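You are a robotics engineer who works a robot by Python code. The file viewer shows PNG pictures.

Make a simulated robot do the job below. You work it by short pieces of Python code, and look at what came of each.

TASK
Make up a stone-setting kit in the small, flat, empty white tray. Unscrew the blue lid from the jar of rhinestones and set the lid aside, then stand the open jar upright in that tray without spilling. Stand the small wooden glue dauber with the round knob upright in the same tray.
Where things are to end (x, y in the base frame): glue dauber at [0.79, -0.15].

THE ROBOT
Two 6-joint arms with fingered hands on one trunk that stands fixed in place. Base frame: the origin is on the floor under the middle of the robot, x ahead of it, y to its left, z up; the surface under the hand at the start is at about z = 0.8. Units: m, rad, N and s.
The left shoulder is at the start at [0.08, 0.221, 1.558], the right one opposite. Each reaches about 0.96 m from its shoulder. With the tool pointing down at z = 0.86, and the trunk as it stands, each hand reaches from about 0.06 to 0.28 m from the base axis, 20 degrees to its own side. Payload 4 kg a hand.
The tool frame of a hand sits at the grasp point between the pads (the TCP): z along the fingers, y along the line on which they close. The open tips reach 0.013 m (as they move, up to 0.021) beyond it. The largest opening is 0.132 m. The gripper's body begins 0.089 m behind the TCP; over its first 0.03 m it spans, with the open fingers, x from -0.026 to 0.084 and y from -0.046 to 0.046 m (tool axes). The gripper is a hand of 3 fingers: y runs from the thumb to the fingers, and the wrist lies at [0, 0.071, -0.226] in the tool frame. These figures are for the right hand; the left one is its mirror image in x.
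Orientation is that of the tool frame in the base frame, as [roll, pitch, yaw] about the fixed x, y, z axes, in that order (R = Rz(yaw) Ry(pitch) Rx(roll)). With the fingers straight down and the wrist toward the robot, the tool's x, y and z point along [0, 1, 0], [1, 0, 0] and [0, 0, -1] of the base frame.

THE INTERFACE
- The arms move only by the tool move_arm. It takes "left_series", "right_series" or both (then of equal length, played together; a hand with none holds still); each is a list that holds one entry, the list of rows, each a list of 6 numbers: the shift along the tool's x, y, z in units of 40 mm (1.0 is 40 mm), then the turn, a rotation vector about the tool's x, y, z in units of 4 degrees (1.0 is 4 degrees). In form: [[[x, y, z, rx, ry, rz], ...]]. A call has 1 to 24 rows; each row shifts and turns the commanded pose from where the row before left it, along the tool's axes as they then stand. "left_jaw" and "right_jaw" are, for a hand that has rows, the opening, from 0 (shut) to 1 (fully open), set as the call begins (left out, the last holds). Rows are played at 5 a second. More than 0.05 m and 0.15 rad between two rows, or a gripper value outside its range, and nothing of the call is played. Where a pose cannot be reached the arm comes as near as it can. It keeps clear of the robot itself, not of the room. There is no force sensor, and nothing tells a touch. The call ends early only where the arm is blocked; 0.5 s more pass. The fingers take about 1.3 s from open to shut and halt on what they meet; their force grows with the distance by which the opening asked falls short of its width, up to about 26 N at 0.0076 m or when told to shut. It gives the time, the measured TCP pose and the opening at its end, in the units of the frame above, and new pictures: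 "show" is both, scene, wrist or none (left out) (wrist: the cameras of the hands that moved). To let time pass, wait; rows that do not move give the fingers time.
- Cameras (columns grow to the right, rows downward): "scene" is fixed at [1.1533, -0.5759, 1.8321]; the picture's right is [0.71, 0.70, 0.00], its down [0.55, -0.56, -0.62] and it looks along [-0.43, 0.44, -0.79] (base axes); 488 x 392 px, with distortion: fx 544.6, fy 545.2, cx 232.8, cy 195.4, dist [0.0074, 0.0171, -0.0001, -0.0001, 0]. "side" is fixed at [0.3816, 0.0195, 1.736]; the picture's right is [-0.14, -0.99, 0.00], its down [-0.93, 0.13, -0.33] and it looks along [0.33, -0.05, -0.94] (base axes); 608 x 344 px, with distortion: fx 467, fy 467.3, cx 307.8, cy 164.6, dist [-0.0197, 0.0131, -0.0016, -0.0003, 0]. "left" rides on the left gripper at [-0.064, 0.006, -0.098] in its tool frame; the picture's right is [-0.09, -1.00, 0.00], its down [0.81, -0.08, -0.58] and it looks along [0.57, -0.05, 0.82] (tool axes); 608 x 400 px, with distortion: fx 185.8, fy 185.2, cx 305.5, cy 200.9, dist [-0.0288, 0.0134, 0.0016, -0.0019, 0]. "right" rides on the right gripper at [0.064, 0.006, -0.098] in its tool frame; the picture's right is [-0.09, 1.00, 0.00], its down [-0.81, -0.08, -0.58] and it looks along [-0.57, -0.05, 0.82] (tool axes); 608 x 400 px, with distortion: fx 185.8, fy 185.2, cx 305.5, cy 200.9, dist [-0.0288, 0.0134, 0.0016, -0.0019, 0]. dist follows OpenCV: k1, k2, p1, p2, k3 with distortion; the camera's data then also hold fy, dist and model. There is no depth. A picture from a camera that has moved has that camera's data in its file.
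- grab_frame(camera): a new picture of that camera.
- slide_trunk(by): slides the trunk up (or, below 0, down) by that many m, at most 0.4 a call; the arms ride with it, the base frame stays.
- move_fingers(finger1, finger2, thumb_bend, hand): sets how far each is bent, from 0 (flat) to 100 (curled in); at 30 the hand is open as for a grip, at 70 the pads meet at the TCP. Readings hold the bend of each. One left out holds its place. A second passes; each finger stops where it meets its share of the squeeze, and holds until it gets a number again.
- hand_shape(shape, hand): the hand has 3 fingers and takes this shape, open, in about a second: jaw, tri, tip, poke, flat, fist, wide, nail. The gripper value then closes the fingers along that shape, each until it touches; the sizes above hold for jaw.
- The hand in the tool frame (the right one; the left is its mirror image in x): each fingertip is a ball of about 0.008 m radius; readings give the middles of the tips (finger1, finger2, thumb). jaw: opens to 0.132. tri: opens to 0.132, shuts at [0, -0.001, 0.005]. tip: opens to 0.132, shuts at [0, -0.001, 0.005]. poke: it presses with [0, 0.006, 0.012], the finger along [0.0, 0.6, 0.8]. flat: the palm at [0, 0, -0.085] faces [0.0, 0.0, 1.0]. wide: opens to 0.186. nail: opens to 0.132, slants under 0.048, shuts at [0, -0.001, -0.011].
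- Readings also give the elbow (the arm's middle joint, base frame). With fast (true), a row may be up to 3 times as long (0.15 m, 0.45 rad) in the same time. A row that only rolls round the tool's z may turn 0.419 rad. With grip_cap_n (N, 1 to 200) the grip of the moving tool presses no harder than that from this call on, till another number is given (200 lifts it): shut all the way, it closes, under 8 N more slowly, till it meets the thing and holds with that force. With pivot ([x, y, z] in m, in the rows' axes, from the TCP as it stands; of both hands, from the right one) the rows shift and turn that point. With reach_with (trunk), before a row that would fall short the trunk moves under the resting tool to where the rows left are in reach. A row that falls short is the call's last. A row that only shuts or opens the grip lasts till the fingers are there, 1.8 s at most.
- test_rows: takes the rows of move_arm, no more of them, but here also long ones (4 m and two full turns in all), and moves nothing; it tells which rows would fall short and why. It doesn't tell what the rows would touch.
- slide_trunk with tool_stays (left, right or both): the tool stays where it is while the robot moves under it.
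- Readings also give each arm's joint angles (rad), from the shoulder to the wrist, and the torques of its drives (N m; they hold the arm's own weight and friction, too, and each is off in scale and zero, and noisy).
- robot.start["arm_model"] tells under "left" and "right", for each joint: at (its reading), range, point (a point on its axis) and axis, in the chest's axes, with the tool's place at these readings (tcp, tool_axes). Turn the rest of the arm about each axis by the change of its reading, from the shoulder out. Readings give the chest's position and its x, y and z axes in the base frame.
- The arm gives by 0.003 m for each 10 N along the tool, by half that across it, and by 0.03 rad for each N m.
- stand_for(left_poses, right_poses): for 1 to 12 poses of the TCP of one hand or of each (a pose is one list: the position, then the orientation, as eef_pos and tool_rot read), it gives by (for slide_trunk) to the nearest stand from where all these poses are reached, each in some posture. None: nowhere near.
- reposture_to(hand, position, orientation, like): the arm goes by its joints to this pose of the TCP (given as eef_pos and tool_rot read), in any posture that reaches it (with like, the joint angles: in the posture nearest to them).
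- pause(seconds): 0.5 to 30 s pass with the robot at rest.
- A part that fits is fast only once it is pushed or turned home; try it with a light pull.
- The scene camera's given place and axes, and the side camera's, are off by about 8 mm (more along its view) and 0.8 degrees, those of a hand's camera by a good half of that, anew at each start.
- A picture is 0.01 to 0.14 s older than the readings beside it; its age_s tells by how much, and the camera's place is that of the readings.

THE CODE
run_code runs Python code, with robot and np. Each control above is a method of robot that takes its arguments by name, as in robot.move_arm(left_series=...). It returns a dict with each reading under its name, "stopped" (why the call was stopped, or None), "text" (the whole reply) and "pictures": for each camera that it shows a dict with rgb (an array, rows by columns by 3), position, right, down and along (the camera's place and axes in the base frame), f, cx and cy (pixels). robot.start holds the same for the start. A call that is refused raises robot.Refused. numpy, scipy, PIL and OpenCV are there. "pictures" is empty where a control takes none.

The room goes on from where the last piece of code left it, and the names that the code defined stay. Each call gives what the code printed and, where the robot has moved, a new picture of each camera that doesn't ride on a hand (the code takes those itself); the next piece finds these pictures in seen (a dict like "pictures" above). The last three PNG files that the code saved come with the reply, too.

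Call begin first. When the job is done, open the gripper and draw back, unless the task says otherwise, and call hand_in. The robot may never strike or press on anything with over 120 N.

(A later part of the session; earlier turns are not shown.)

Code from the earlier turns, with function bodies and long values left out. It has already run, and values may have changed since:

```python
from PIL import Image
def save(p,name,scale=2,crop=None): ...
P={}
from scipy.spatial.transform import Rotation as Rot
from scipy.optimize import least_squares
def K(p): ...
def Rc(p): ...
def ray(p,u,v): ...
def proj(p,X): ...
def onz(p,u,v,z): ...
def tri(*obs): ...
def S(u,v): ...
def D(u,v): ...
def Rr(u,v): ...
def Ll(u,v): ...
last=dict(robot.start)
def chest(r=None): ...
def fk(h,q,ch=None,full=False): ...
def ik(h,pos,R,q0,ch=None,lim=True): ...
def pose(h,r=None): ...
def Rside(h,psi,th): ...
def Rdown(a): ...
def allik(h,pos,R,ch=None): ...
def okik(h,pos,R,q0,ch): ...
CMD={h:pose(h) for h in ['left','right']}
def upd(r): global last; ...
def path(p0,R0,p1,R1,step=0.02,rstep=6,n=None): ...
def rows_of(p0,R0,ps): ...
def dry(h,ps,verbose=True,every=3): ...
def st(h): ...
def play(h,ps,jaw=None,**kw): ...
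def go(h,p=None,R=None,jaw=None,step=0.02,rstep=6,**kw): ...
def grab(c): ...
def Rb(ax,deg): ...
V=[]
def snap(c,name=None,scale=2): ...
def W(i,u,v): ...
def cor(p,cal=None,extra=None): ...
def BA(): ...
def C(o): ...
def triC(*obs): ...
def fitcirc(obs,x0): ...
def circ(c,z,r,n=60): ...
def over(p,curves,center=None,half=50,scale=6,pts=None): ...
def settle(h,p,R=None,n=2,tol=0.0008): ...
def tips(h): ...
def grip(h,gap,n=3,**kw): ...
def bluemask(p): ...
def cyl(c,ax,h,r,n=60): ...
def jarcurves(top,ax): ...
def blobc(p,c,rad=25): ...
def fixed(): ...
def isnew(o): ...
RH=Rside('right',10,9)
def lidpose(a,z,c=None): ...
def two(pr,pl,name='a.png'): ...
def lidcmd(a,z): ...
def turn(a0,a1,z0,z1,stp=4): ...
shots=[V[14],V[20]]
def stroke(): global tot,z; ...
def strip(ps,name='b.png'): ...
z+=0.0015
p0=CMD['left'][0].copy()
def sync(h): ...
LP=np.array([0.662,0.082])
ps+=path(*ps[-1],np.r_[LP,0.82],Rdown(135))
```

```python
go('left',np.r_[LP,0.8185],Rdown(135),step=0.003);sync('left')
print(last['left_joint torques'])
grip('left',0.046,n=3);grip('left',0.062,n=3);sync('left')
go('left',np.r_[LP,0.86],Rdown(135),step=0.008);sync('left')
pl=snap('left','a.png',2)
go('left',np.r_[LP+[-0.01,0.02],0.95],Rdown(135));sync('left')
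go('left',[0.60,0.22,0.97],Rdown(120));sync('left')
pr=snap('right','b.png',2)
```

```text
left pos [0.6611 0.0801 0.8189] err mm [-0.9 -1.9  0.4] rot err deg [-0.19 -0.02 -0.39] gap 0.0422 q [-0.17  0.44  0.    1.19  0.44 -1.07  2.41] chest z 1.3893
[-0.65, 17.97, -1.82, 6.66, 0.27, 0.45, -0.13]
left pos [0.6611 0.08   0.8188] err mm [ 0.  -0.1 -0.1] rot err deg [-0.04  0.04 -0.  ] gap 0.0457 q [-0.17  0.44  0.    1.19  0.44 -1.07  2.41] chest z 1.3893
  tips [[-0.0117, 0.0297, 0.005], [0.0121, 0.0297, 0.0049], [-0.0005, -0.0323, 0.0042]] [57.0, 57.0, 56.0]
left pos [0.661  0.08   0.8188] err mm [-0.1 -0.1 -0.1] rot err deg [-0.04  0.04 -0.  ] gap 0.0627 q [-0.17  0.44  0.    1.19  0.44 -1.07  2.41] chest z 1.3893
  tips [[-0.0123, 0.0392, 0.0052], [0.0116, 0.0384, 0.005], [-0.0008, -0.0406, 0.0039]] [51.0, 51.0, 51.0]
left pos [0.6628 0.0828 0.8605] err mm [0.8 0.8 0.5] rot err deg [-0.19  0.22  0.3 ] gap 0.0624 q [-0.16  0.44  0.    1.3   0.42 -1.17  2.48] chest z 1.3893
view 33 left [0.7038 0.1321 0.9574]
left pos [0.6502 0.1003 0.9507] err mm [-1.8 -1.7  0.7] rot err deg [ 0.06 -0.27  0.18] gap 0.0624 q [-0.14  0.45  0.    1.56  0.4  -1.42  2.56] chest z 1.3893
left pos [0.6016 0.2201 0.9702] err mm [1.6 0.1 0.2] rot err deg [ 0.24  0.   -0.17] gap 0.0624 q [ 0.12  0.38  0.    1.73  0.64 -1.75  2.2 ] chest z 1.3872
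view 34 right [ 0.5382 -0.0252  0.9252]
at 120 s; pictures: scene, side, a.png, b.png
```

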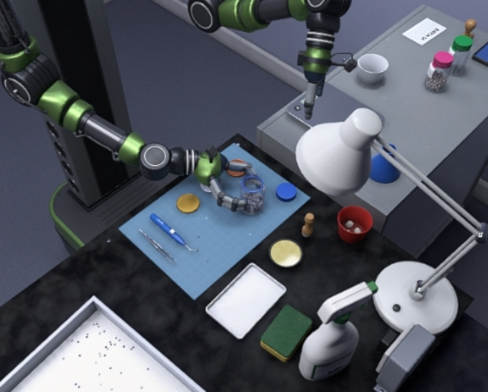

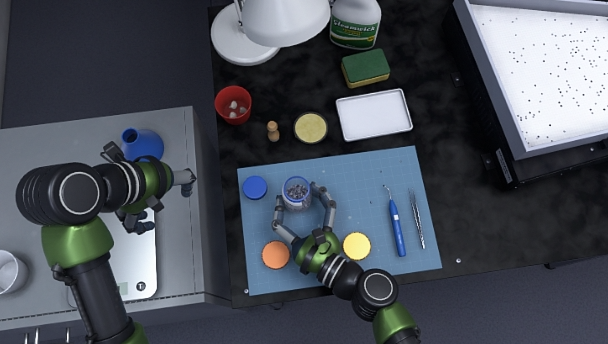

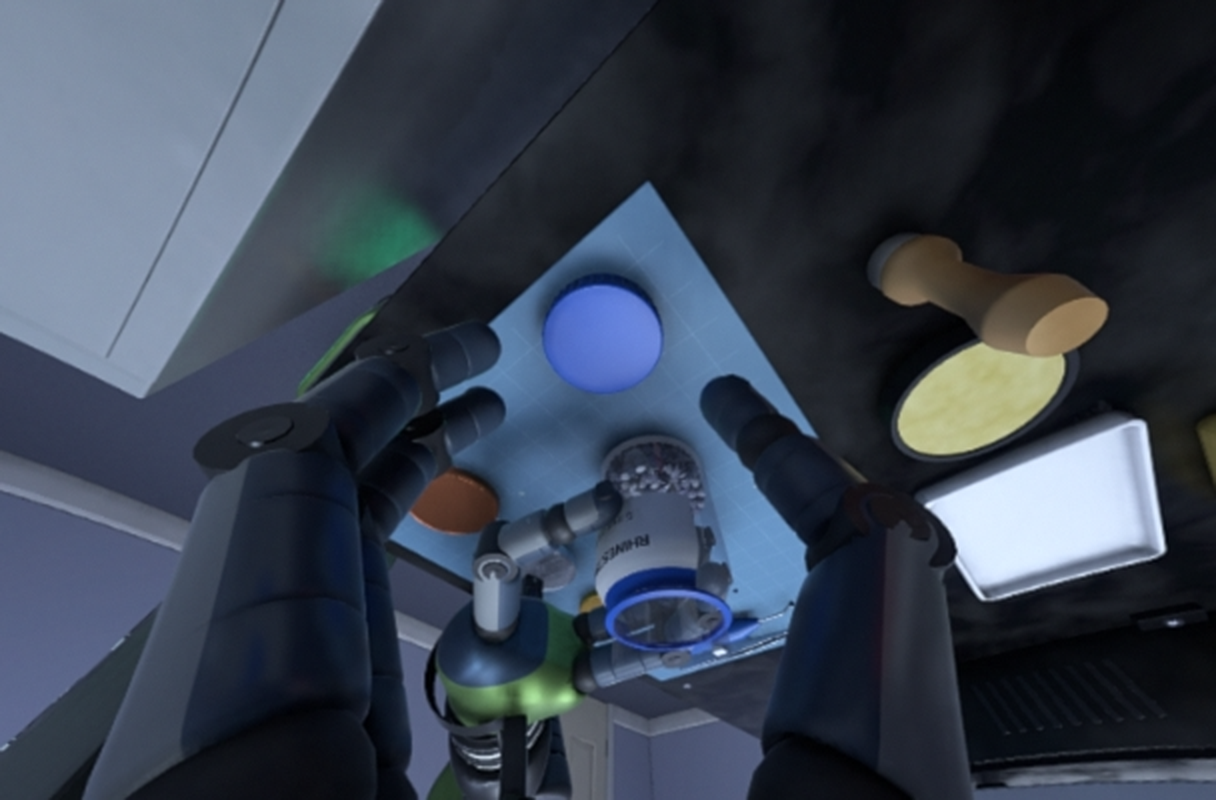

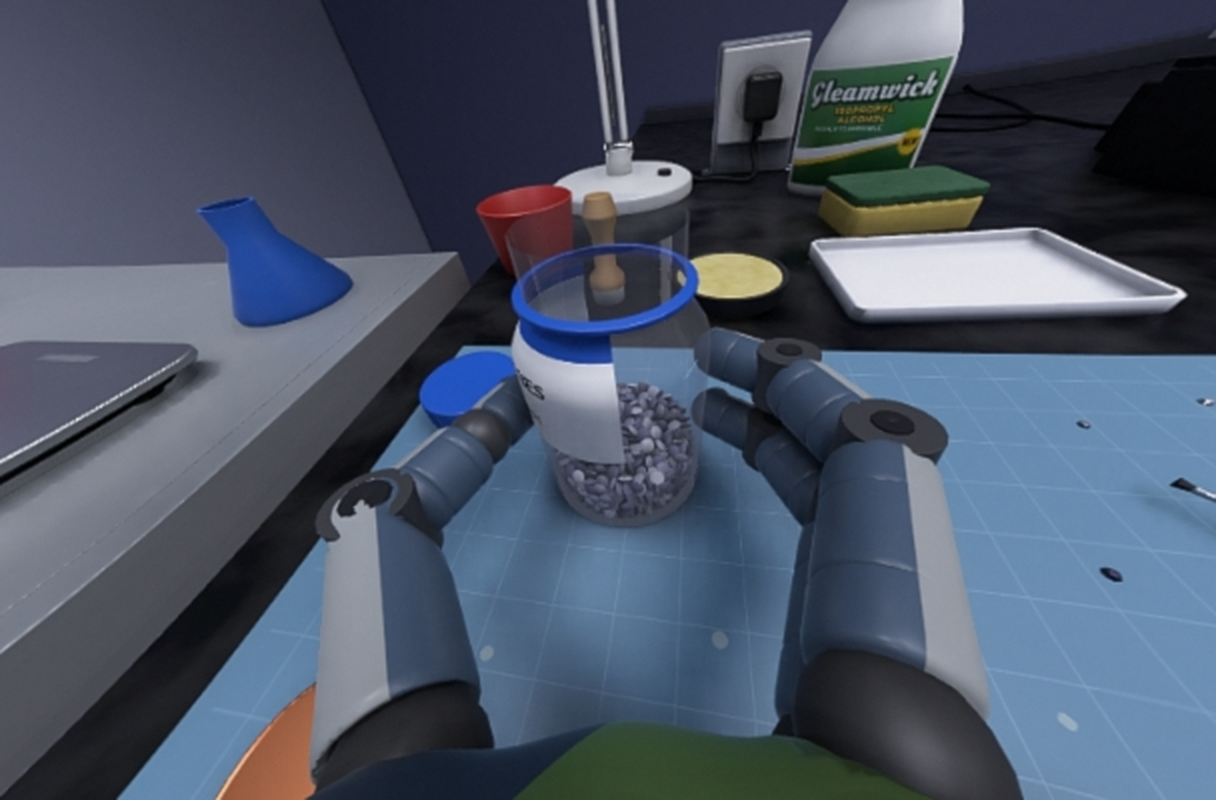

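```python
def rrect(c,z,a,b,th,r=0.006):
    pts=[]
    for k,(sx,sy) in enumerate([(1,1),(-1,1),(-1,-1),(1,-1)]):
        for t in np.linspace(k*np.pi/2,(k+1)*np.pi/2,6): pts.append([sx*(a-r)+r*np.cos(t),sy*(b-r)+r*np.sin(t)])
    pts=np.array(pts+[pts[0]]);R2=np.array([[np.cos(th),-np.sin(th)],[np.sin(th),np.cos(th)]])
    pts=np.vstack([np.linspace(pts[i],pts[i+1],6) for i in range(len(pts)-1)])
    return np.c_[pts@R2.T+c,np.full(len(pts),z)]
far=[W(2,700,440),W(2,880,417),W(5,1050,323),W(5,1200,321),W(10,1100,272),W(10,1280,266),W(3,1284,440),W(3,1296,520),W(0,900,323),W(0,1030,341)]
near=[W(2,720,629),W(2,920,605)]
lef=[W(2,657,480),W(2,661,600),W(3,1120,458),W(3,1230,405)]
rig=[W(2,940,440),W(2,968,555),W(5,1270,342),W(5,1325,388),W(10,1360,287),W(10,1450,342),W(3,1200,595),W(3,1260,572)]
def f(x):
    cx,cy,z,a,b,th=x;ex=np.array([np.cos(th),np.sin(th)]);ey=np.array([-ex[1],ex[0]]);o=[]
    for L,e,dd in [(far,ex,a),(near,-ex,a),(lef,ey,b),(rig,-ey,b)]:
        o+=[(onz(*C(ob),z)[:2]-[cx,cy])@e-dd for ob in L]
    return o
s=least_squares(f,[.79,-.19,.815,.05,.075,0]);TR=s.x;print(TR,(s.fun*1000).round(1))
TRC=[rrect(TR[:2],TR[2],TR[3],TR[4],TR[5]),rrect(TR[:2],.804,TR[3]-.006,TR[4]-.006,TR[5],.003)]
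JT=np.array([0.792,-0.222])
cs=TRC+[circ(JT,.804,.027),circ([.79,-.15],.804,.01)]
Image.fromarray(np.vstack([np.hstack([over(V[i],cs,np.r_[TR[:2],.81],100,3) for i in (2,10)]),np.hstack([over(V[i],cs,np.r_[TR[:2],.81],100,3) for i in (3,33)])])).save('a.png')
sync('right')
for psi in (-8,0,5):
    ps=path(*CMD['right'],np.r_[JT[0]-.005,JT[1],0.88],Rside('right',psi,9));ps+=path(*ps[-1],np.r_[JT[0]-.005,JT[1],0.845],ps[-1][1]);print(psi,dry('right',ps,every=7))
```

```text
[ 0.7902 -0.1895  0.8127  0.0518  0.0774  0.0453] [-1.2 -1.1  2.9  1.1  1.1  0.2 -1.9 -1.5 -0.2  0.8  0.4 -0.4 -2.3 -3.3  3.3  2.2  0.2 -0.7 -0.5  0.5  0.5 -0.9  0.8  0.1]
0 [-0.28  0.01  0.    1.29  1.77 -0.59 -0.21] 0.0 wrist [ 0.425 -0.122  0.884] elbow [ 0.12 -0.21  1.01]
7 [-0.06  0.15  0.    1.17  1.71 -0.64 -0.16] 0.0 wrist [ 0.493 -0.198  0.901] elbow [ 0.17 -0.22  1.02]
14 [ 0.08  0.38  0.    0.83  1.84 -0.67 -0.33] 0.0 wrist [ 0.557 -0.261  0.898] elbow [ 0.25 -0.24  1.05]
15 [ 0.08  0.42  0.    0.71  1.94 -0.7  -0.45] 0.0 wrist [ 0.556 -0.261  0.88 ] elbow [ 0.26 -0.24  1.06]
-8 (np.float64(1.4953445289273019e-06), np.float64(0.12676750272743775))
0 [-0.27  0.01  0.    1.28  1.76 -0.6  -0.2 ] 0.0 wrist [ 0.426 -0.124  0.884] elbow [ 0.12 -0.21  1.01]
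7 [-0.01  0.17  0.    1.14  1.67 -0.76 -0.14] 0.0 wrist [ 0.5   -0.215  0.901] elbow [ 0.18 -0.22  1.02]
14 [ 0.15  0.43  0.    0.76  1.75 -0.86 -0.31] 0.0 wrist [ 0.564 -0.293  0.898] elbow [ 0.26 -0.25  1.06]
15 [ 0.15  0.48  0.    0.61  1.83 -0.88 -0.43] 0.0 wrist [ 0.564 -0.293  0.88 ] elbow [ 0.28 -0.25  1.07]
0 (np.float64(2.0223462554282487e-06), np.float64(0.14787398766367044))
0 [-0.27  0.01  0.    1.28  1.76 -0.61 -0.2 ] 0.0 wrist [ 0.427 -0.125  0.884] elbow [ 0.12 -0.21  1.01]
7 [ 0.01  0.18  0.    1.12  1.65 -0.84 -0.14] 0.0 wrist [ 0.504 -0.226  0.901] elbow [ 0.18 -0.22  1.03]
14 [ 0.18  0.47  0.    0.68  1.71 -0.98 -0.32] 0.0 wrist [ 0.571 -0.312  0.898] elbow [ 0.28 -0.26  1.07]
15 [ 0.18  0.54  0.    0.49  1.79 -1.   -0.46] 0.0 wrist [ 0.571 -0.312  0.88 ] elbow [ 0.3  -0.26  1.09]
5 (np.float64(3.528920655631036e-06), np.float64(0.18367593515929925))
at 120 s; pictures: a.png
```

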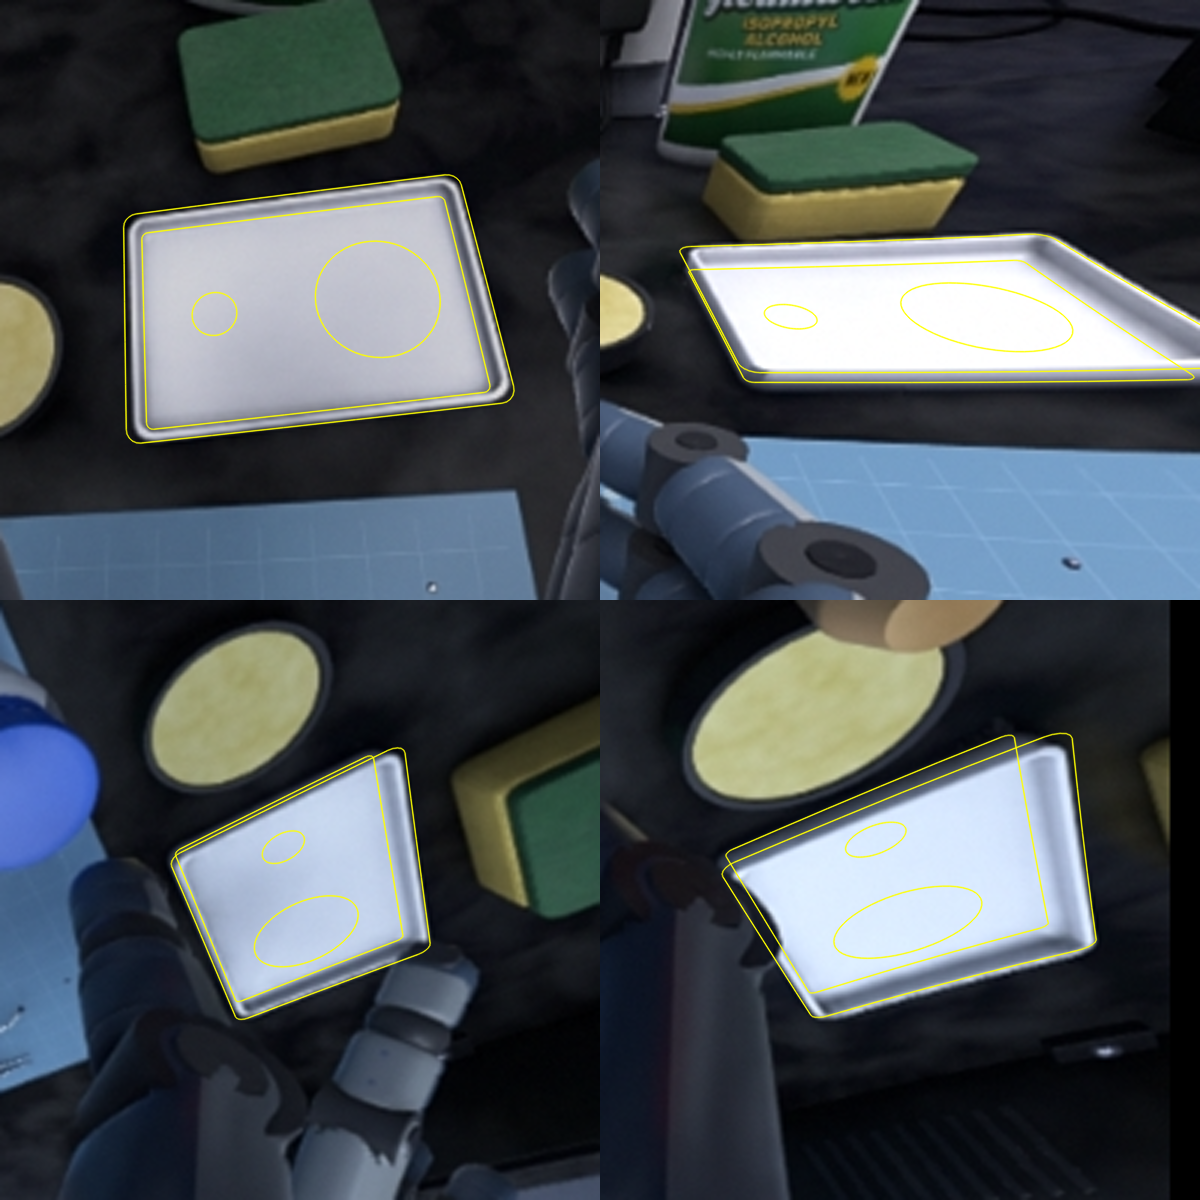

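```python
sync('right');Z0=CMD['right'][0][2];print(CMD['right'][0],last['right_fingertips'])
ref=V[34]
go('right',CMD['right'][0]+[0,0,0.012],RH,step=0.003);sync('right');a1=snap('right');print(last['right_fingertips'])
go('right',CMD['right'][0]+[0,0,0.022],RH,step=0.004);sync('right');a2=snap('right');print(last['right_fingertips'])
strip([ref,a1,a2],'a.png')
```

```text
[ 0.6226 -0.0028  0.846 ] [[0.0114, 0.0327, 0.0046], [-0.0123, 0.0333, 0.005], [0.0006, -0.0342, 0.0041]]
right pos [ 0.6213 -0.0034  0.8582] err mm [-1.3 -0.6  0.2] rot err deg [-0.17  0.01  0.18] gap 0.0511 q [-0.32 -0.03  0.    1.36  1.74 -0.56 -0.17] chest z 1.3872
view 35 right [ 0.5381 -0.0262  0.9374]
[[0.0114, 0.0327, 0.0046], [-0.0123, 0.0333, 0.005], [0.0006, -0.0342, 0.0041]]
right pos [ 0.6215 -0.004   0.8774] err mm [ 0.2 -0.6 -2.8] rot err deg [ 0.29 -0.32 -0.07] gap 0.0511 q [-0.32 -0.05  0.    1.44  1.65 -0.56 -0.07] chest z 1.3872
view 36 right [ 0.5385 -0.0252  0.9568]
[[0.0114, 0.0327, 0.0046], [-0.0123, 0.0333, 0.005], [0.0006, -0.0342, 0.0041]]
at 123 s; pictures: scene, side, a.png
```

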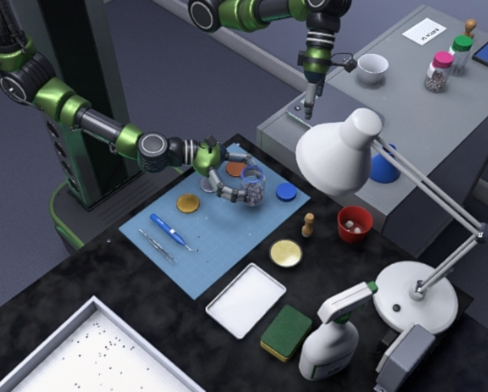

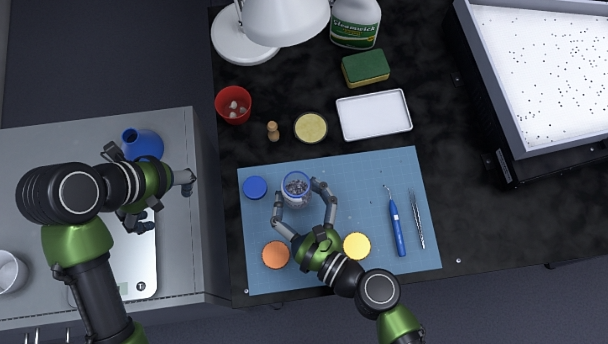

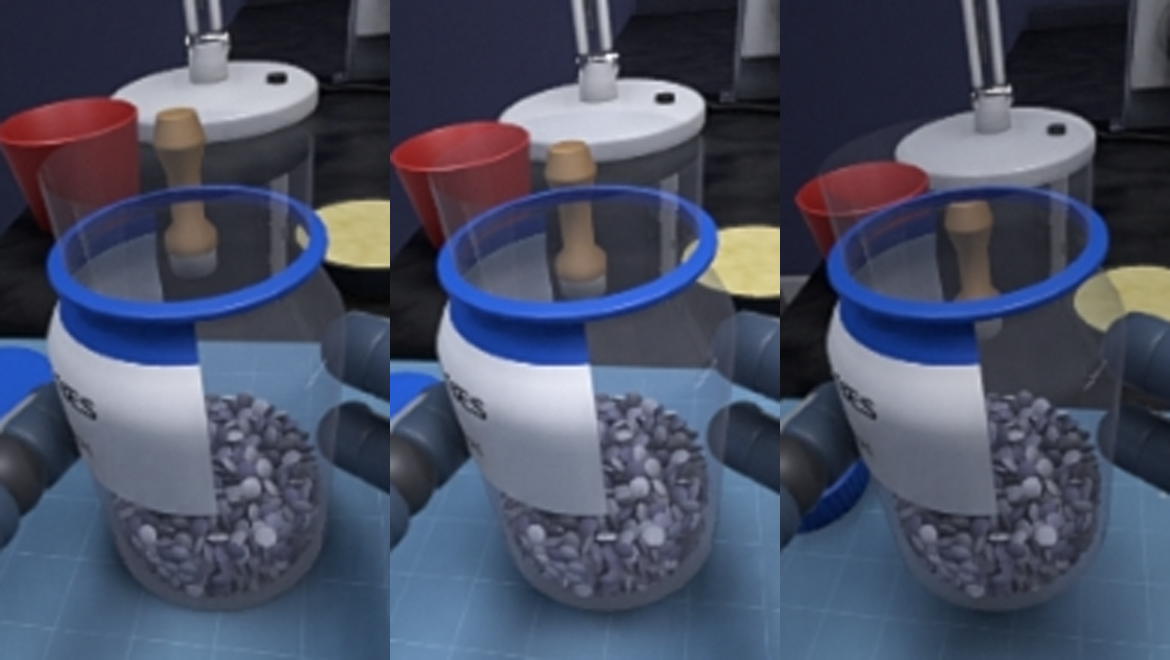

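```python
def ease(p0,R0,p1,R1,n):
    rv=Rot.from_matrix(R0.T@R1).as_rotvec();s=(1-np.cos(np.pi*np.arange(1,n+1)/n))/2
    return [(p0+(p1-p0)*t,R0@Rot.from_rotvec(rv*t).as_matrix()) for t in s]
def glide(h,p,R,n=24,**kw):
    sync(h);ps=ease(*CMD[h],np.array(p,float),R,n);w,j=dry(h,ps,False);assert w<0.004 and j<0.4,(w,j)
    play(h,ps,**kw);sync(h)
JT=np.array([0.793,-0.224]);RT=Rside('right',-3,9)
glide('right',[0.69,-0.14,0.881],Rside('right',3,9),16);a1=snap('right');print(last['right_fingertips'])
assert abs(last['right_finger_gap']-0.0511)<0.002
GT=np.r_[JT,0.878]-0.0045*RT[:,2]
glide('right',GT,RT,16);a2=snap('right');print(last['right_fingertips'])
strip([ref,a1,a2],'a.png')
cs=TRC+[circ(JT,.804,.027),circ(JT,.837,.027)]
Image.fromarray(over(a2,cs,None,scale=2.5)).save('b.png')
```

```text
right pos [ 0.689  -0.1378  0.8838] err mm [-1.   2.2  2.8] rot err deg [-0.07 -0.19  0.12] gap 0.0511 q [ 0.    0.05  0.    1.34  1.59 -0.75 -0.04] chest z 1.3872
view 37 right [ 0.6039 -0.1494  0.9622]
[[0.0114, 0.0327, 0.0046], [-0.0123, 0.0333, 0.005], [0.0006, -0.0342, 0.0041]]
right pos [ 0.7882 -0.2242  0.8776] err mm [-0.4 -0.4 -1.1] rot err deg [-0.12  0.39 -0.29] gap 0.0511 q [ 0.13  0.36  0.    0.92  1.7  -0.78 -0.19] chest z 1.3881
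view 38 right [ 0.7036 -0.2269  0.9579]
[[0.0114, 0.0327, 0.0046], [-0.0116, 0.032, 0.0051], [0.0006, -0.0342, 0.0041]]
at 131 s; pictures: scene, side, a.png, b.png
```

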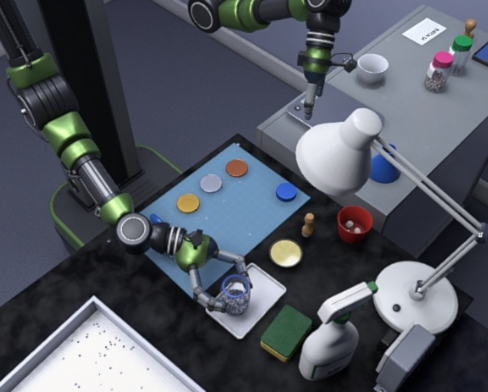

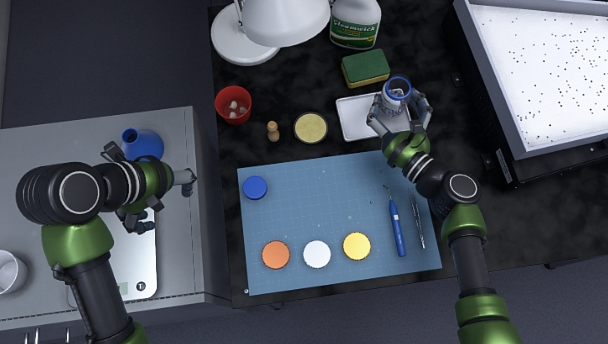

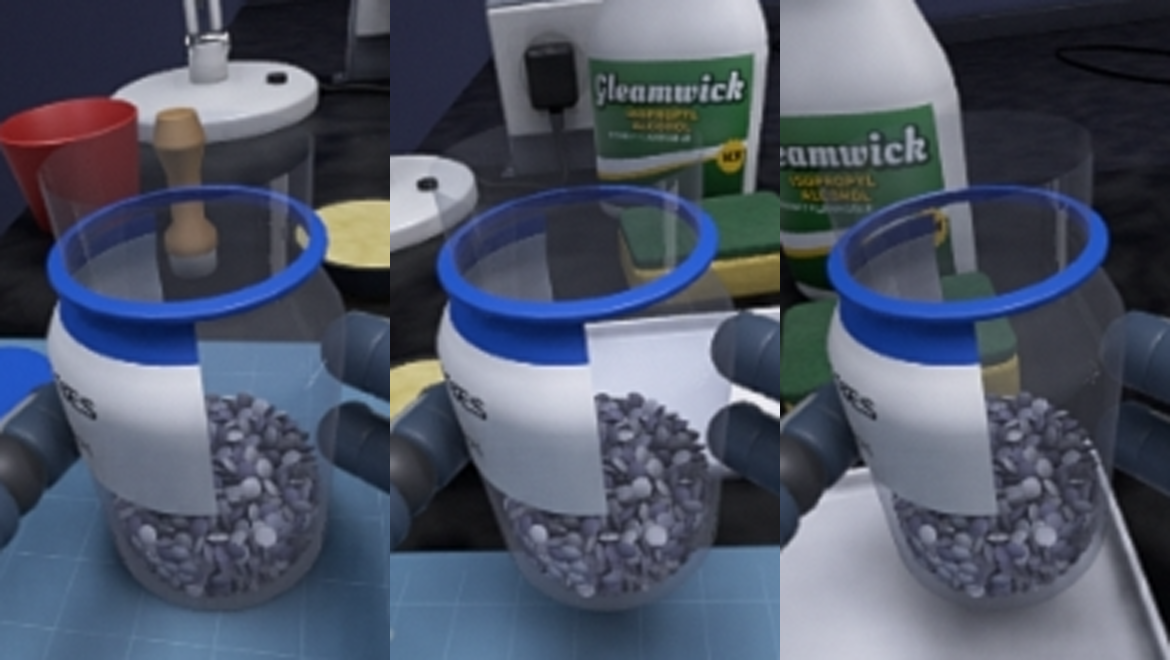

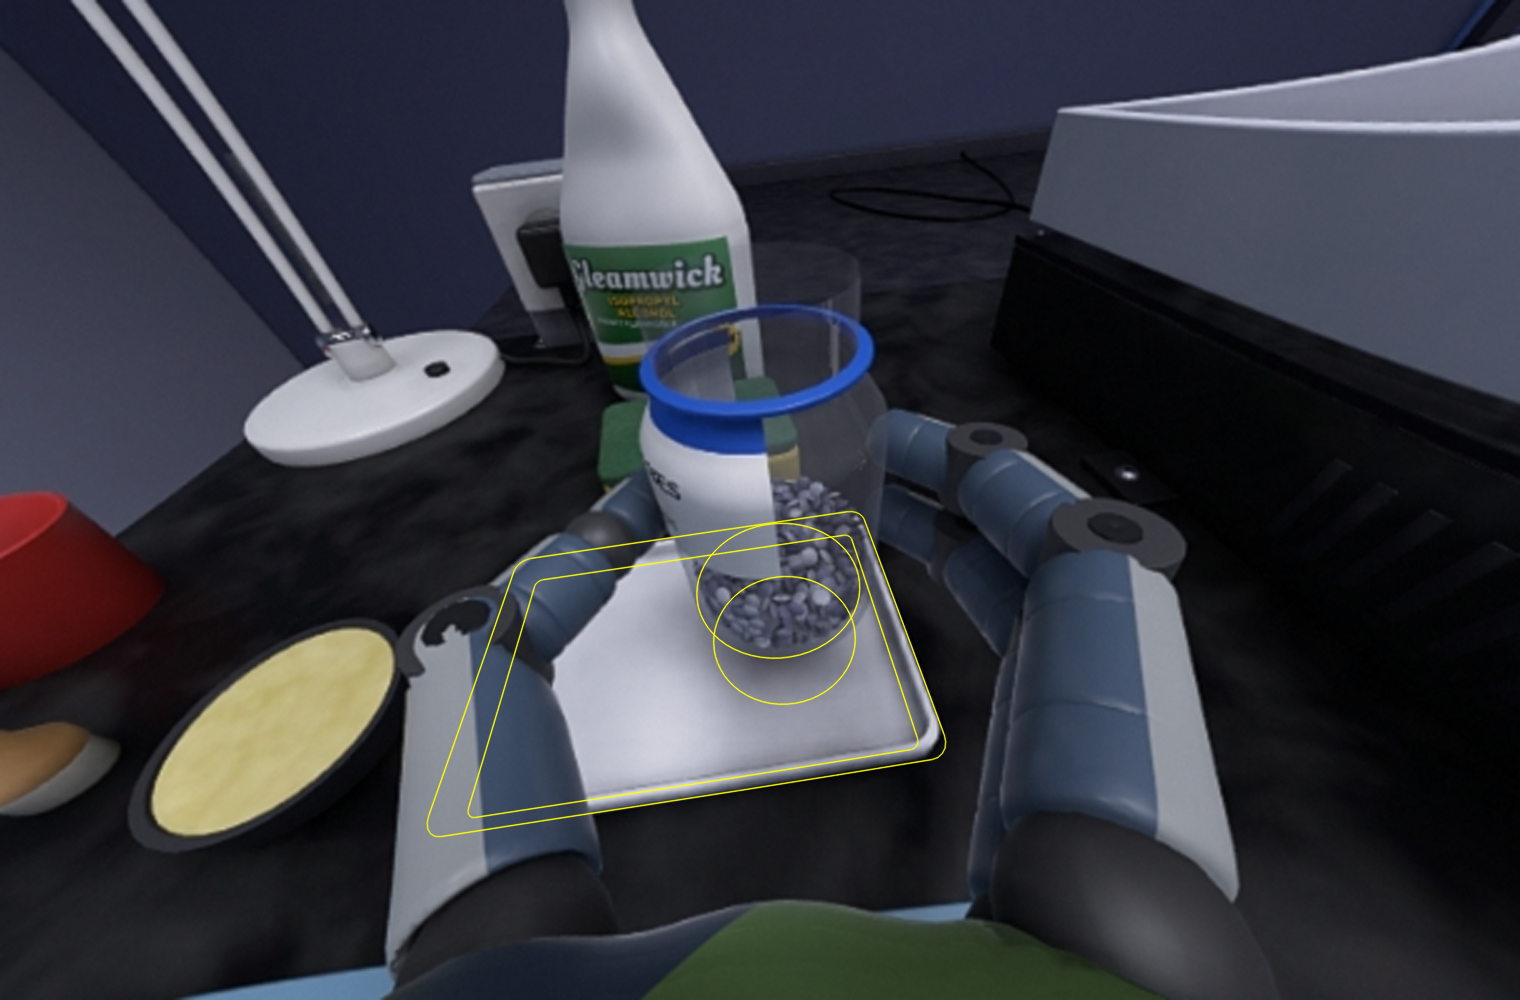

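```python
GT=np.r_[0.793,-0.223,0.85]-0.0045*RT[:,2]
glide('right',np.r_[GT[:2],0.851],RT,10)
ims=[snap('right')];print(last['right_joint torques'])
for zz in (0.848,0.846,0.8445):
    glide('right',np.r_[GT[:2],zz],RT,3);print(last['right_joint torques'],last['right_fingertips']);ims.append(snap('right'))
strip(ims,'a.png');save(grab('scene'),'b.png',8,(170,230,310,350))
```

```text
right pos [ 0.789  -0.2244  0.8505] err mm [ 0.4 -1.6 -0.5] rot err deg [ 0.34  0.13 -0.32] gap 0.0511 q [ 0.13  0.42  0.    0.74  1.83 -0.8  -0.37] chest z 1.3881
view 39 right [ 0.703  -0.227   0.9305]
[0.41, 17.57, 1.04, 7.46, 0.31, -0.62, 0.03]
right pos [ 0.7889 -0.222   0.8493] err mm [0.3 0.8 1.3] rot err deg [-0.07 -0.24  0.28] gap 0.0511 q [ 0.13  0.43  0.    0.71  1.84 -0.81 -0.4 ] chest z 1.3881
[0.49, 17.01, 1.25, 7.24, 0.33, -0.59, 0.07] [[0.0114, 0.0327, 0.0046], [-0.0116, 0.032, 0.0051], [0.0006, -0.0342, 0.0041]]
view 40 right [ 0.7015 -0.2259  0.927 ]
right pos [ 0.7889 -0.2236  0.8458] err mm [ 0.3 -0.8 -0.2] rot err deg [ 0.02 -0.3   0.22] gap 0.0511 q [ 0.13  0.44  0.    0.69  1.85 -0.82 -0.42] chest z 1.3881
[0.69, 15.21, 1.32, 5.27, -0.07, -0.23, 0.34] [[0.0114, 0.0327, 0.0046], [-0.0116, 0.032, 0.0051], [0.0006, -0.0342, 0.0041]]
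view 41 right [ 0.7018 -0.2247  0.9252]
right pos [ 0.7889 -0.2234  0.8456] err mm [ 0.3 -0.6  1.1] rot err deg [ 0.04  0.15 -0.23] gap 0.0511 q [ 0.12  0.43  0.    0.7   1.84 -0.8  -0.4 ] chest z 1.3899
[-0.54, 12.39, 0.78, 4.36, -0.44, 0.07, 0.67] [[0.0114, 0.0327, 0.0046], [-0.0119, 0.0338, 0.005], [0.0006, -0.0342, 0.0041]]
view 42 right [ 0.703  -0.2247  0.9268]
at 136 s; pictures: scene, side, a.png, b.png
```

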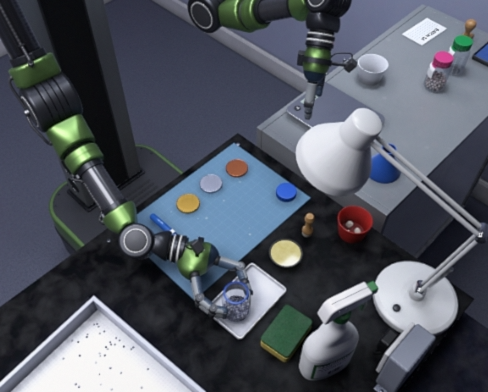

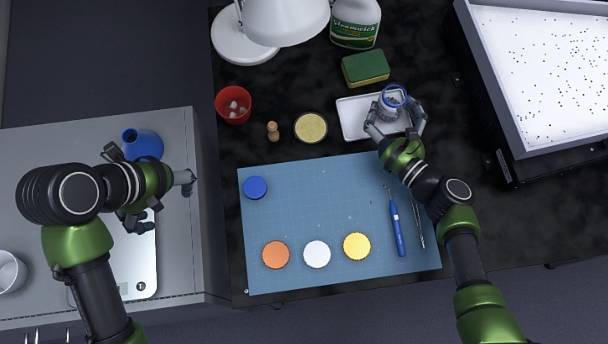

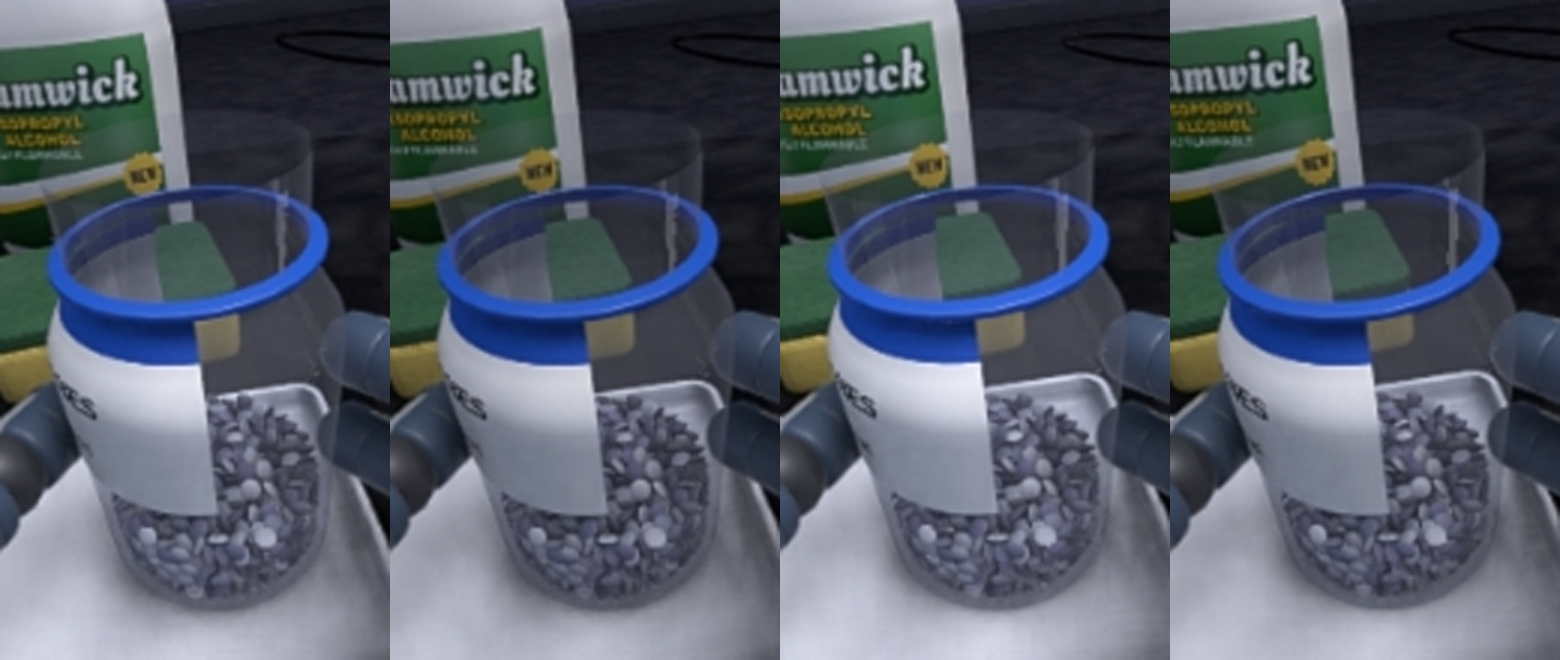

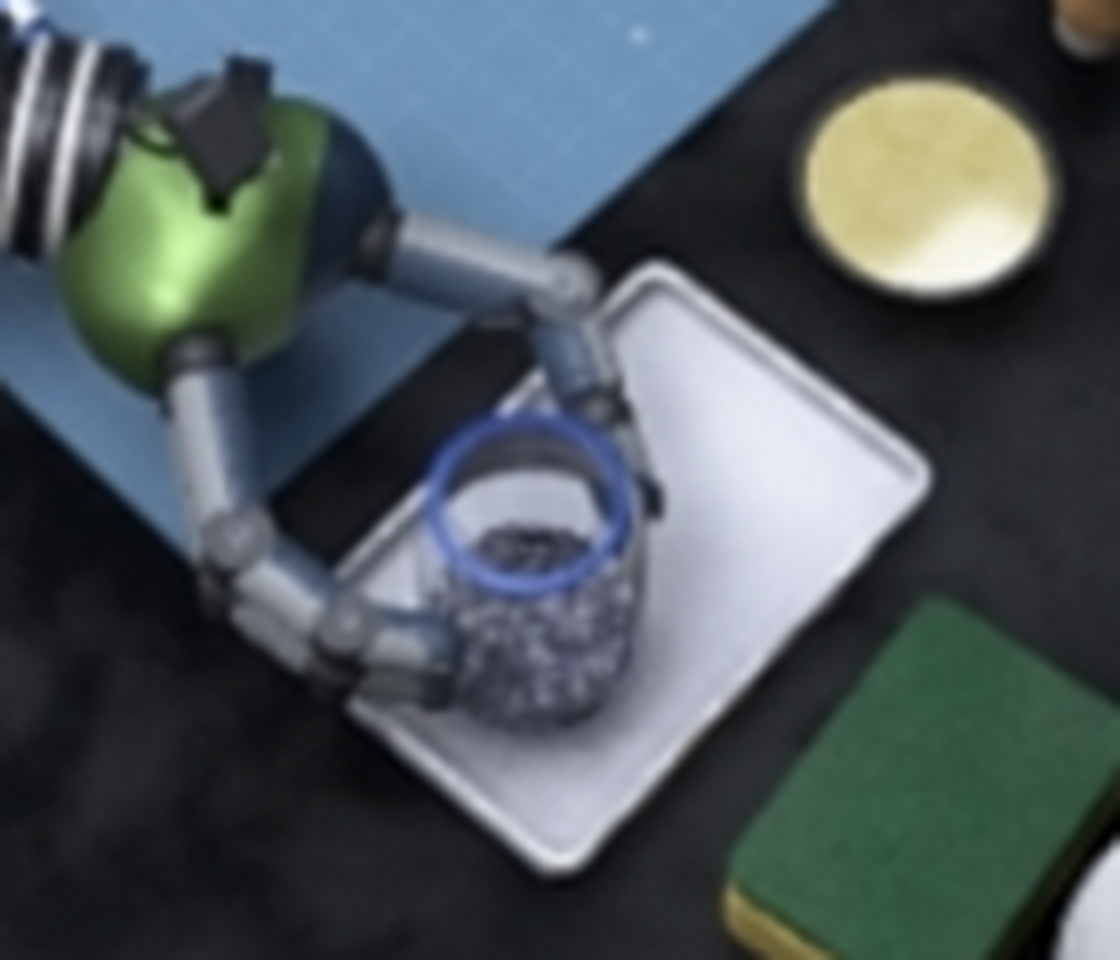

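```python
grip('right',0.051,n=3);grip('right',0.058,n=3);grip('right',0.088,n=4)
sync('right');snap('right','a.png',2)
glide('right',CMD['right'][0]-0.03*RT[:,2]+[0,0,0.003],RT,8)
glide('right',CMD['right'][0]-0.07*RT[:,2]+[0,0,0.015],RT,10)
p=snap('right')
Image.fromarray(over(p,TRC+[circ(JT,.805,.027)],None,scale=2.5)).save('b.png')
```

```text
right pos [ 0.7877 -0.222   0.8452] err mm [-1.2  1.4 -0.4] rot err deg [-0.1   0.23 -0.06] gap 0.0518 q [ 0.12  0.43  0.    0.7   1.84 -0.8  -0.4 ] chest z 1.3899
  tips [[0.0114, 0.0343, 0.0048], [-0.0119, 0.0342, 0.0058], [0.0003, -0.0354, 0.0044]] [54.0, 54.0, 54.0]
right pos [ 0.7872 -0.2227  0.8443] err mm [-1.7  0.7 -1.3] rot err deg [-0.1   0.23 -0.06] gap 0.0569 q [ 0.12  0.43  0.    0.7   1.84 -0.8  -0.4 ] chest z 1.3887
  tips [[0.012, 0.037, 0.0055], [-0.0114, 0.0371, 0.005], [-0.0004, -0.0378, 0.004]] [53.0, 53.0, 53.0]
right pos [ 0.7873 -0.2227  0.8443] err mm [-1.6  0.7 -1.3] rot err deg [-0.1   0.23 -0.06] gap 0.0873 q [ 0.12  0.43  0.    0.7   1.84 -0.8  -0.4 ] chest z 1.3887
  tips [[0.0118, 0.0518, 0.0043], [-0.012, 0.0507, 0.0053], [-0.0001, -0.0535, 0.0042]] [43.0, 44.0, 44.0]
view 43 right [ 0.702  -0.2232  0.924 ]
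right pos [ 0.7583 -0.2208  0.8513] err mm [ 0.6  0.3 -0.7] rot err deg [ 0.03 -0.13  0.28] gap 0.0873 q [ 0.13  0.3   0.    0.92  1.76 -0.8  -0.28] chest z 1.3887
right pos [ 0.6893 -0.2166  0.8799] err mm [0.  0.6 2.6] rot err deg [-0.04 -0.01 -0.18] gap 0.0873 q [ 0.14  0.05  0.    1.34  1.59 -0.78 -0.05] chest z 1.3887
view 44 right [ 0.6026 -0.2174  0.9577]
at 144 s; pictures: scene, side, a.png, b.png
```

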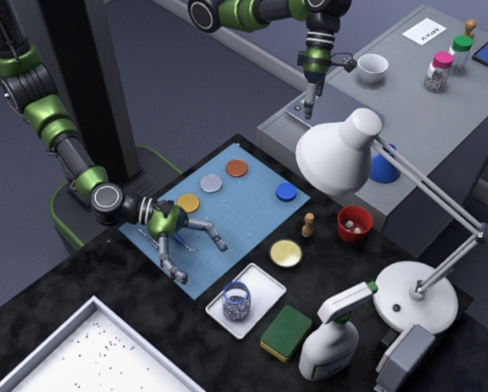

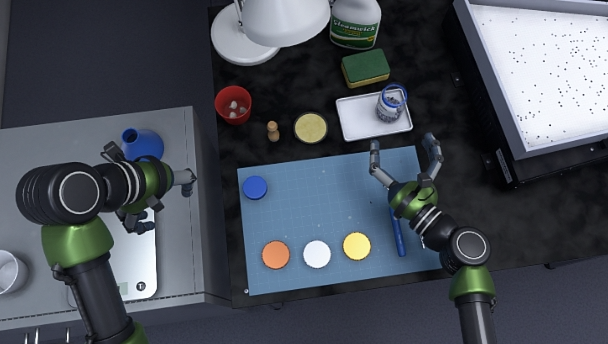

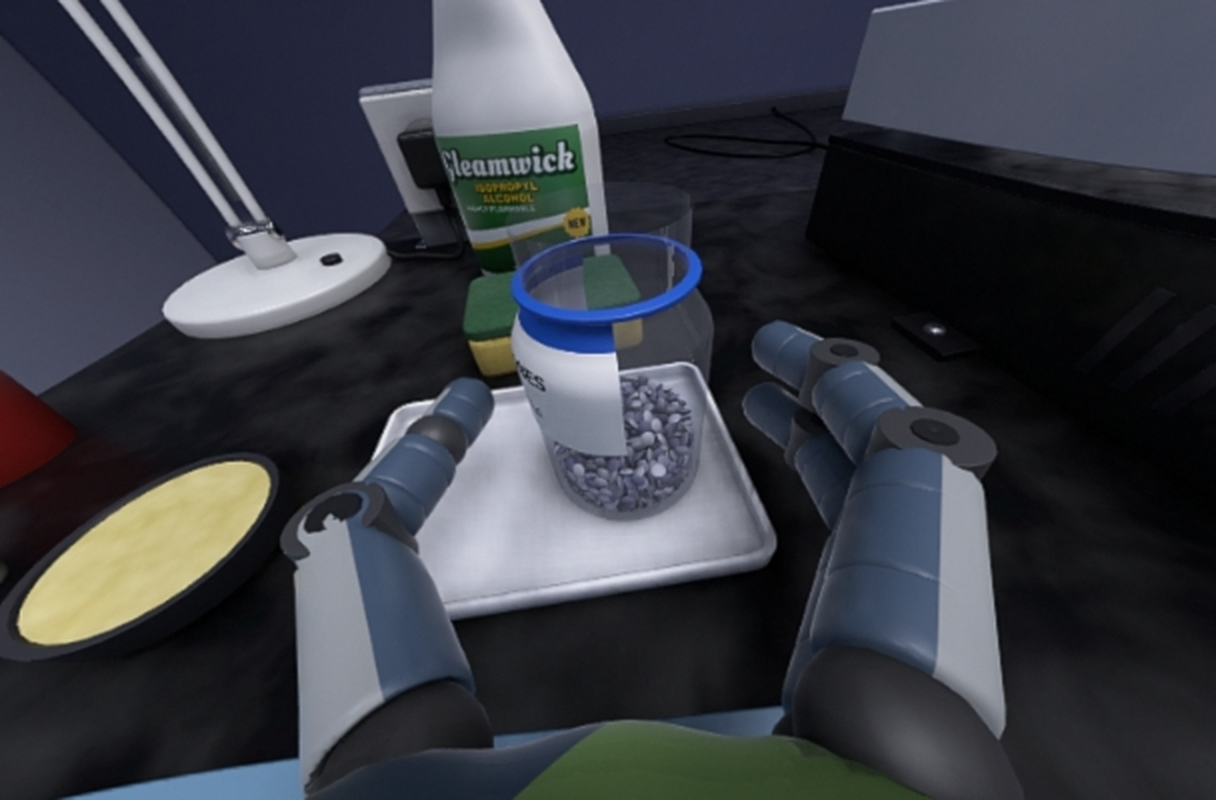

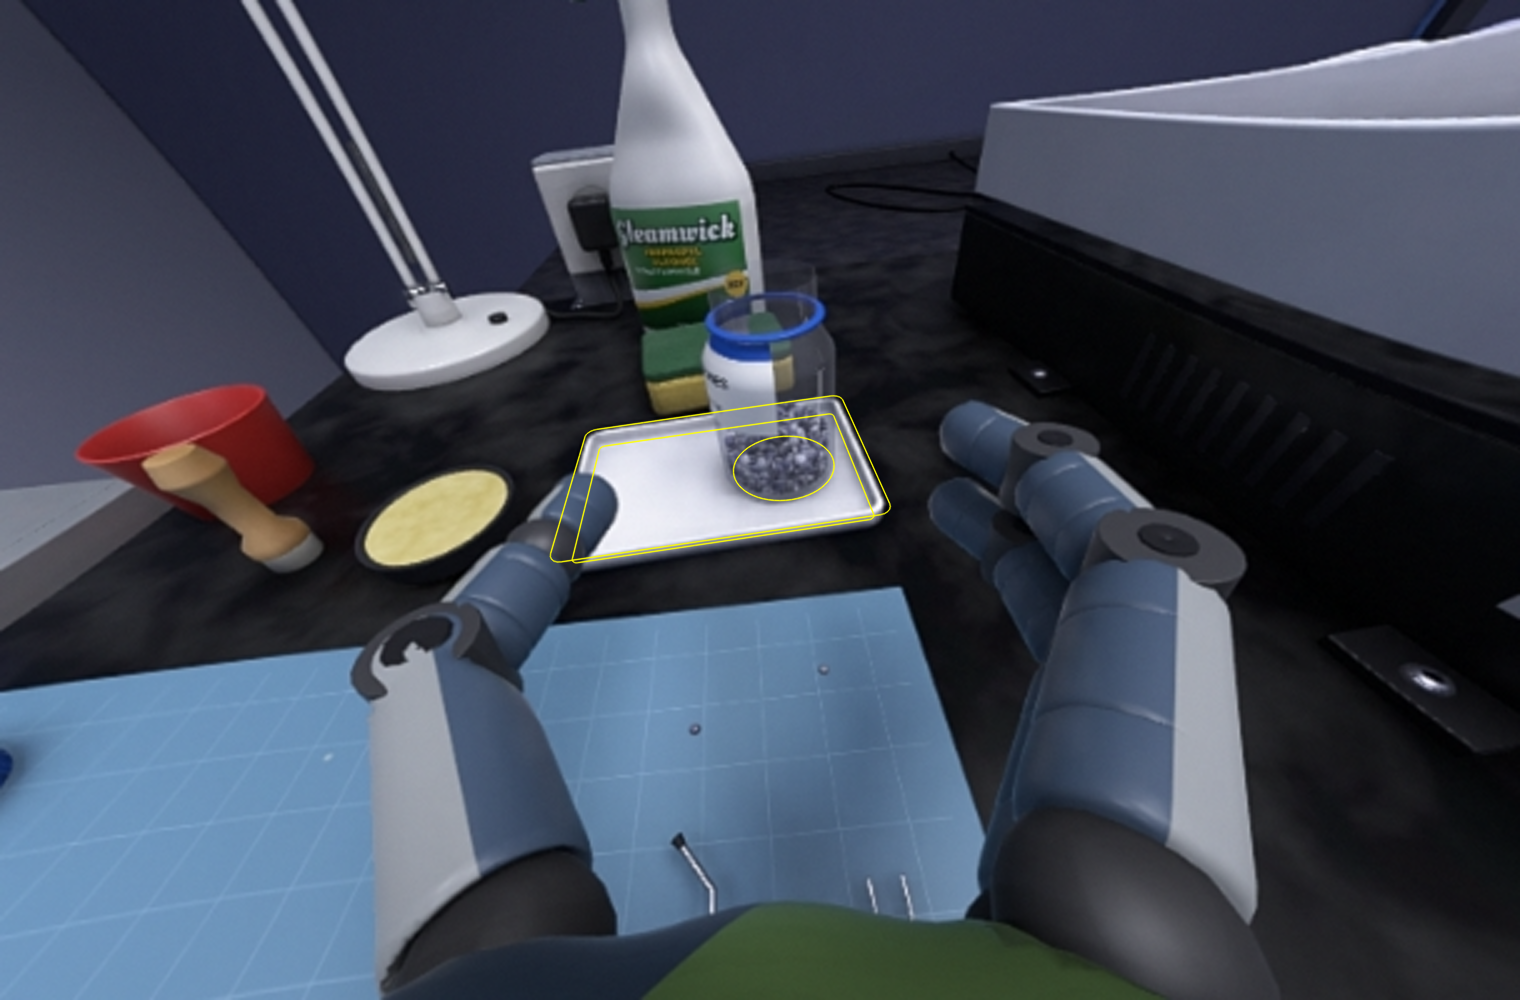

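```python
sd,sc=fixed()
def Z(u,v): return (P['scene'],280+(u+.5)/5-.5,90+(v+.5)/5-.5)
lob=[Z(80,325),Z(88,375),Z(115,425),Z(160,470),Z(220,510),Z(285,529),Z(340,526),Z(385,503),
     D(607,62),D(620,88),D(655,107),D(700,114),D(750,106),D(790,87),D(815,62),D(825,40)]
def f(x):
    c=x[:3];n=np.array([x[3],x[4],1.]);n/=np.linalg.norm(n);o=[]
    for ob in lob:
        p0,d=ray(*C(ob));X=p0+d*((c-p0)@n)/(d@n);o.append(np.linalg.norm(X-c)-x[5])
    return o
s=least_squares(f,[.82,-.02,1.14,.3,.1,.07]);LA=s.x;print(LA,(s.fun*1000).round(1))
ln=np.array([LA[3],LA[4],1.]);ln/=np.linalg.norm(ln);LRIM=cyl(LA[:3],ln,0,LA[5]);print('near',LRIM[LRIM[:,0].argmin()],'low',LRIM[LRIM[:,2].argmin()])
print('cap on axis?',[proj(cor(sc),LA[:3]+ln*t)[0].round(0) for t in (.1,.13,.16)],Z(435,158)[1:])
Image.fromarray(np.hstack([over(sc,[LRIM],LA[:3],70,5),over(sd,[LRIM],LA[:3],70,5)])).save('a.png')
DC=np.array([0.7707,0.0295])
prof=[(.802,.0095),(.811,.0118),(.819,.0118),(.835,.0065),(.858,.011),(.869,.008)]
cs=[circ(DC,zz,r) for zz,r in prof]
Image.fromarray(np.vstack([np.hstack([over(V[i],cs,np.r_[DC,.84],hf,sc_) for i,hf,sc_ in ((33,75,4),(44,60,5))]),np.hstack([over(V[i],cs,np.r_[DC,.838],hf,sc_) for i,hf,sc_ in ((34,37,8),(37,37,8))]+[np.zeros((592,16,3),np.uint8)])])).save('b.png')
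for dz in (-0.08,-0.11,-0.14):
    ch=(chest()[0]+[0,0,dz],chest()[1])
    for a in (195,205,215):
        print(dz,a,[okik('right',np.array(pp),Rdown(a),[.2,.8,0,.8,-.4,-.9,-2.5],ch) for pp in ([.771,.03,.862],[.79,-.15,.865],[.72,0,.91])])
```

```text
[ 0.8271 -0.0172  1.1318  0.3242  0.0707  0.067 ] [-0.3  0.3 -0.  -1.1 -0.   0.7  0.6 -0.8  0.2  0.1 -0.6  0.2  0.3  0.2 -0.2  0.4]
near [ 0.7634 -0.0172  1.1525] low [ 0.8899 -0.0065  1.1108]
cap on axis? [array([358., 128.]), array([367., 117.]), array([376., 105.])] (366.6, 121.2)
-0.08 195 [None, None, None]
-0.08 205 [None, None, None]
-0.08 215 [None, None, None]
-0.11 195 [None, None, None]
-0.11 205 [None, None, None]
-0.11 215 [None, None, None]
-0.14 195 [None, None, None]
-0.14 205 [None, None, None]
-0.14 215 [None, None, None]
at 144 s; pictures: a.png, b.png
```

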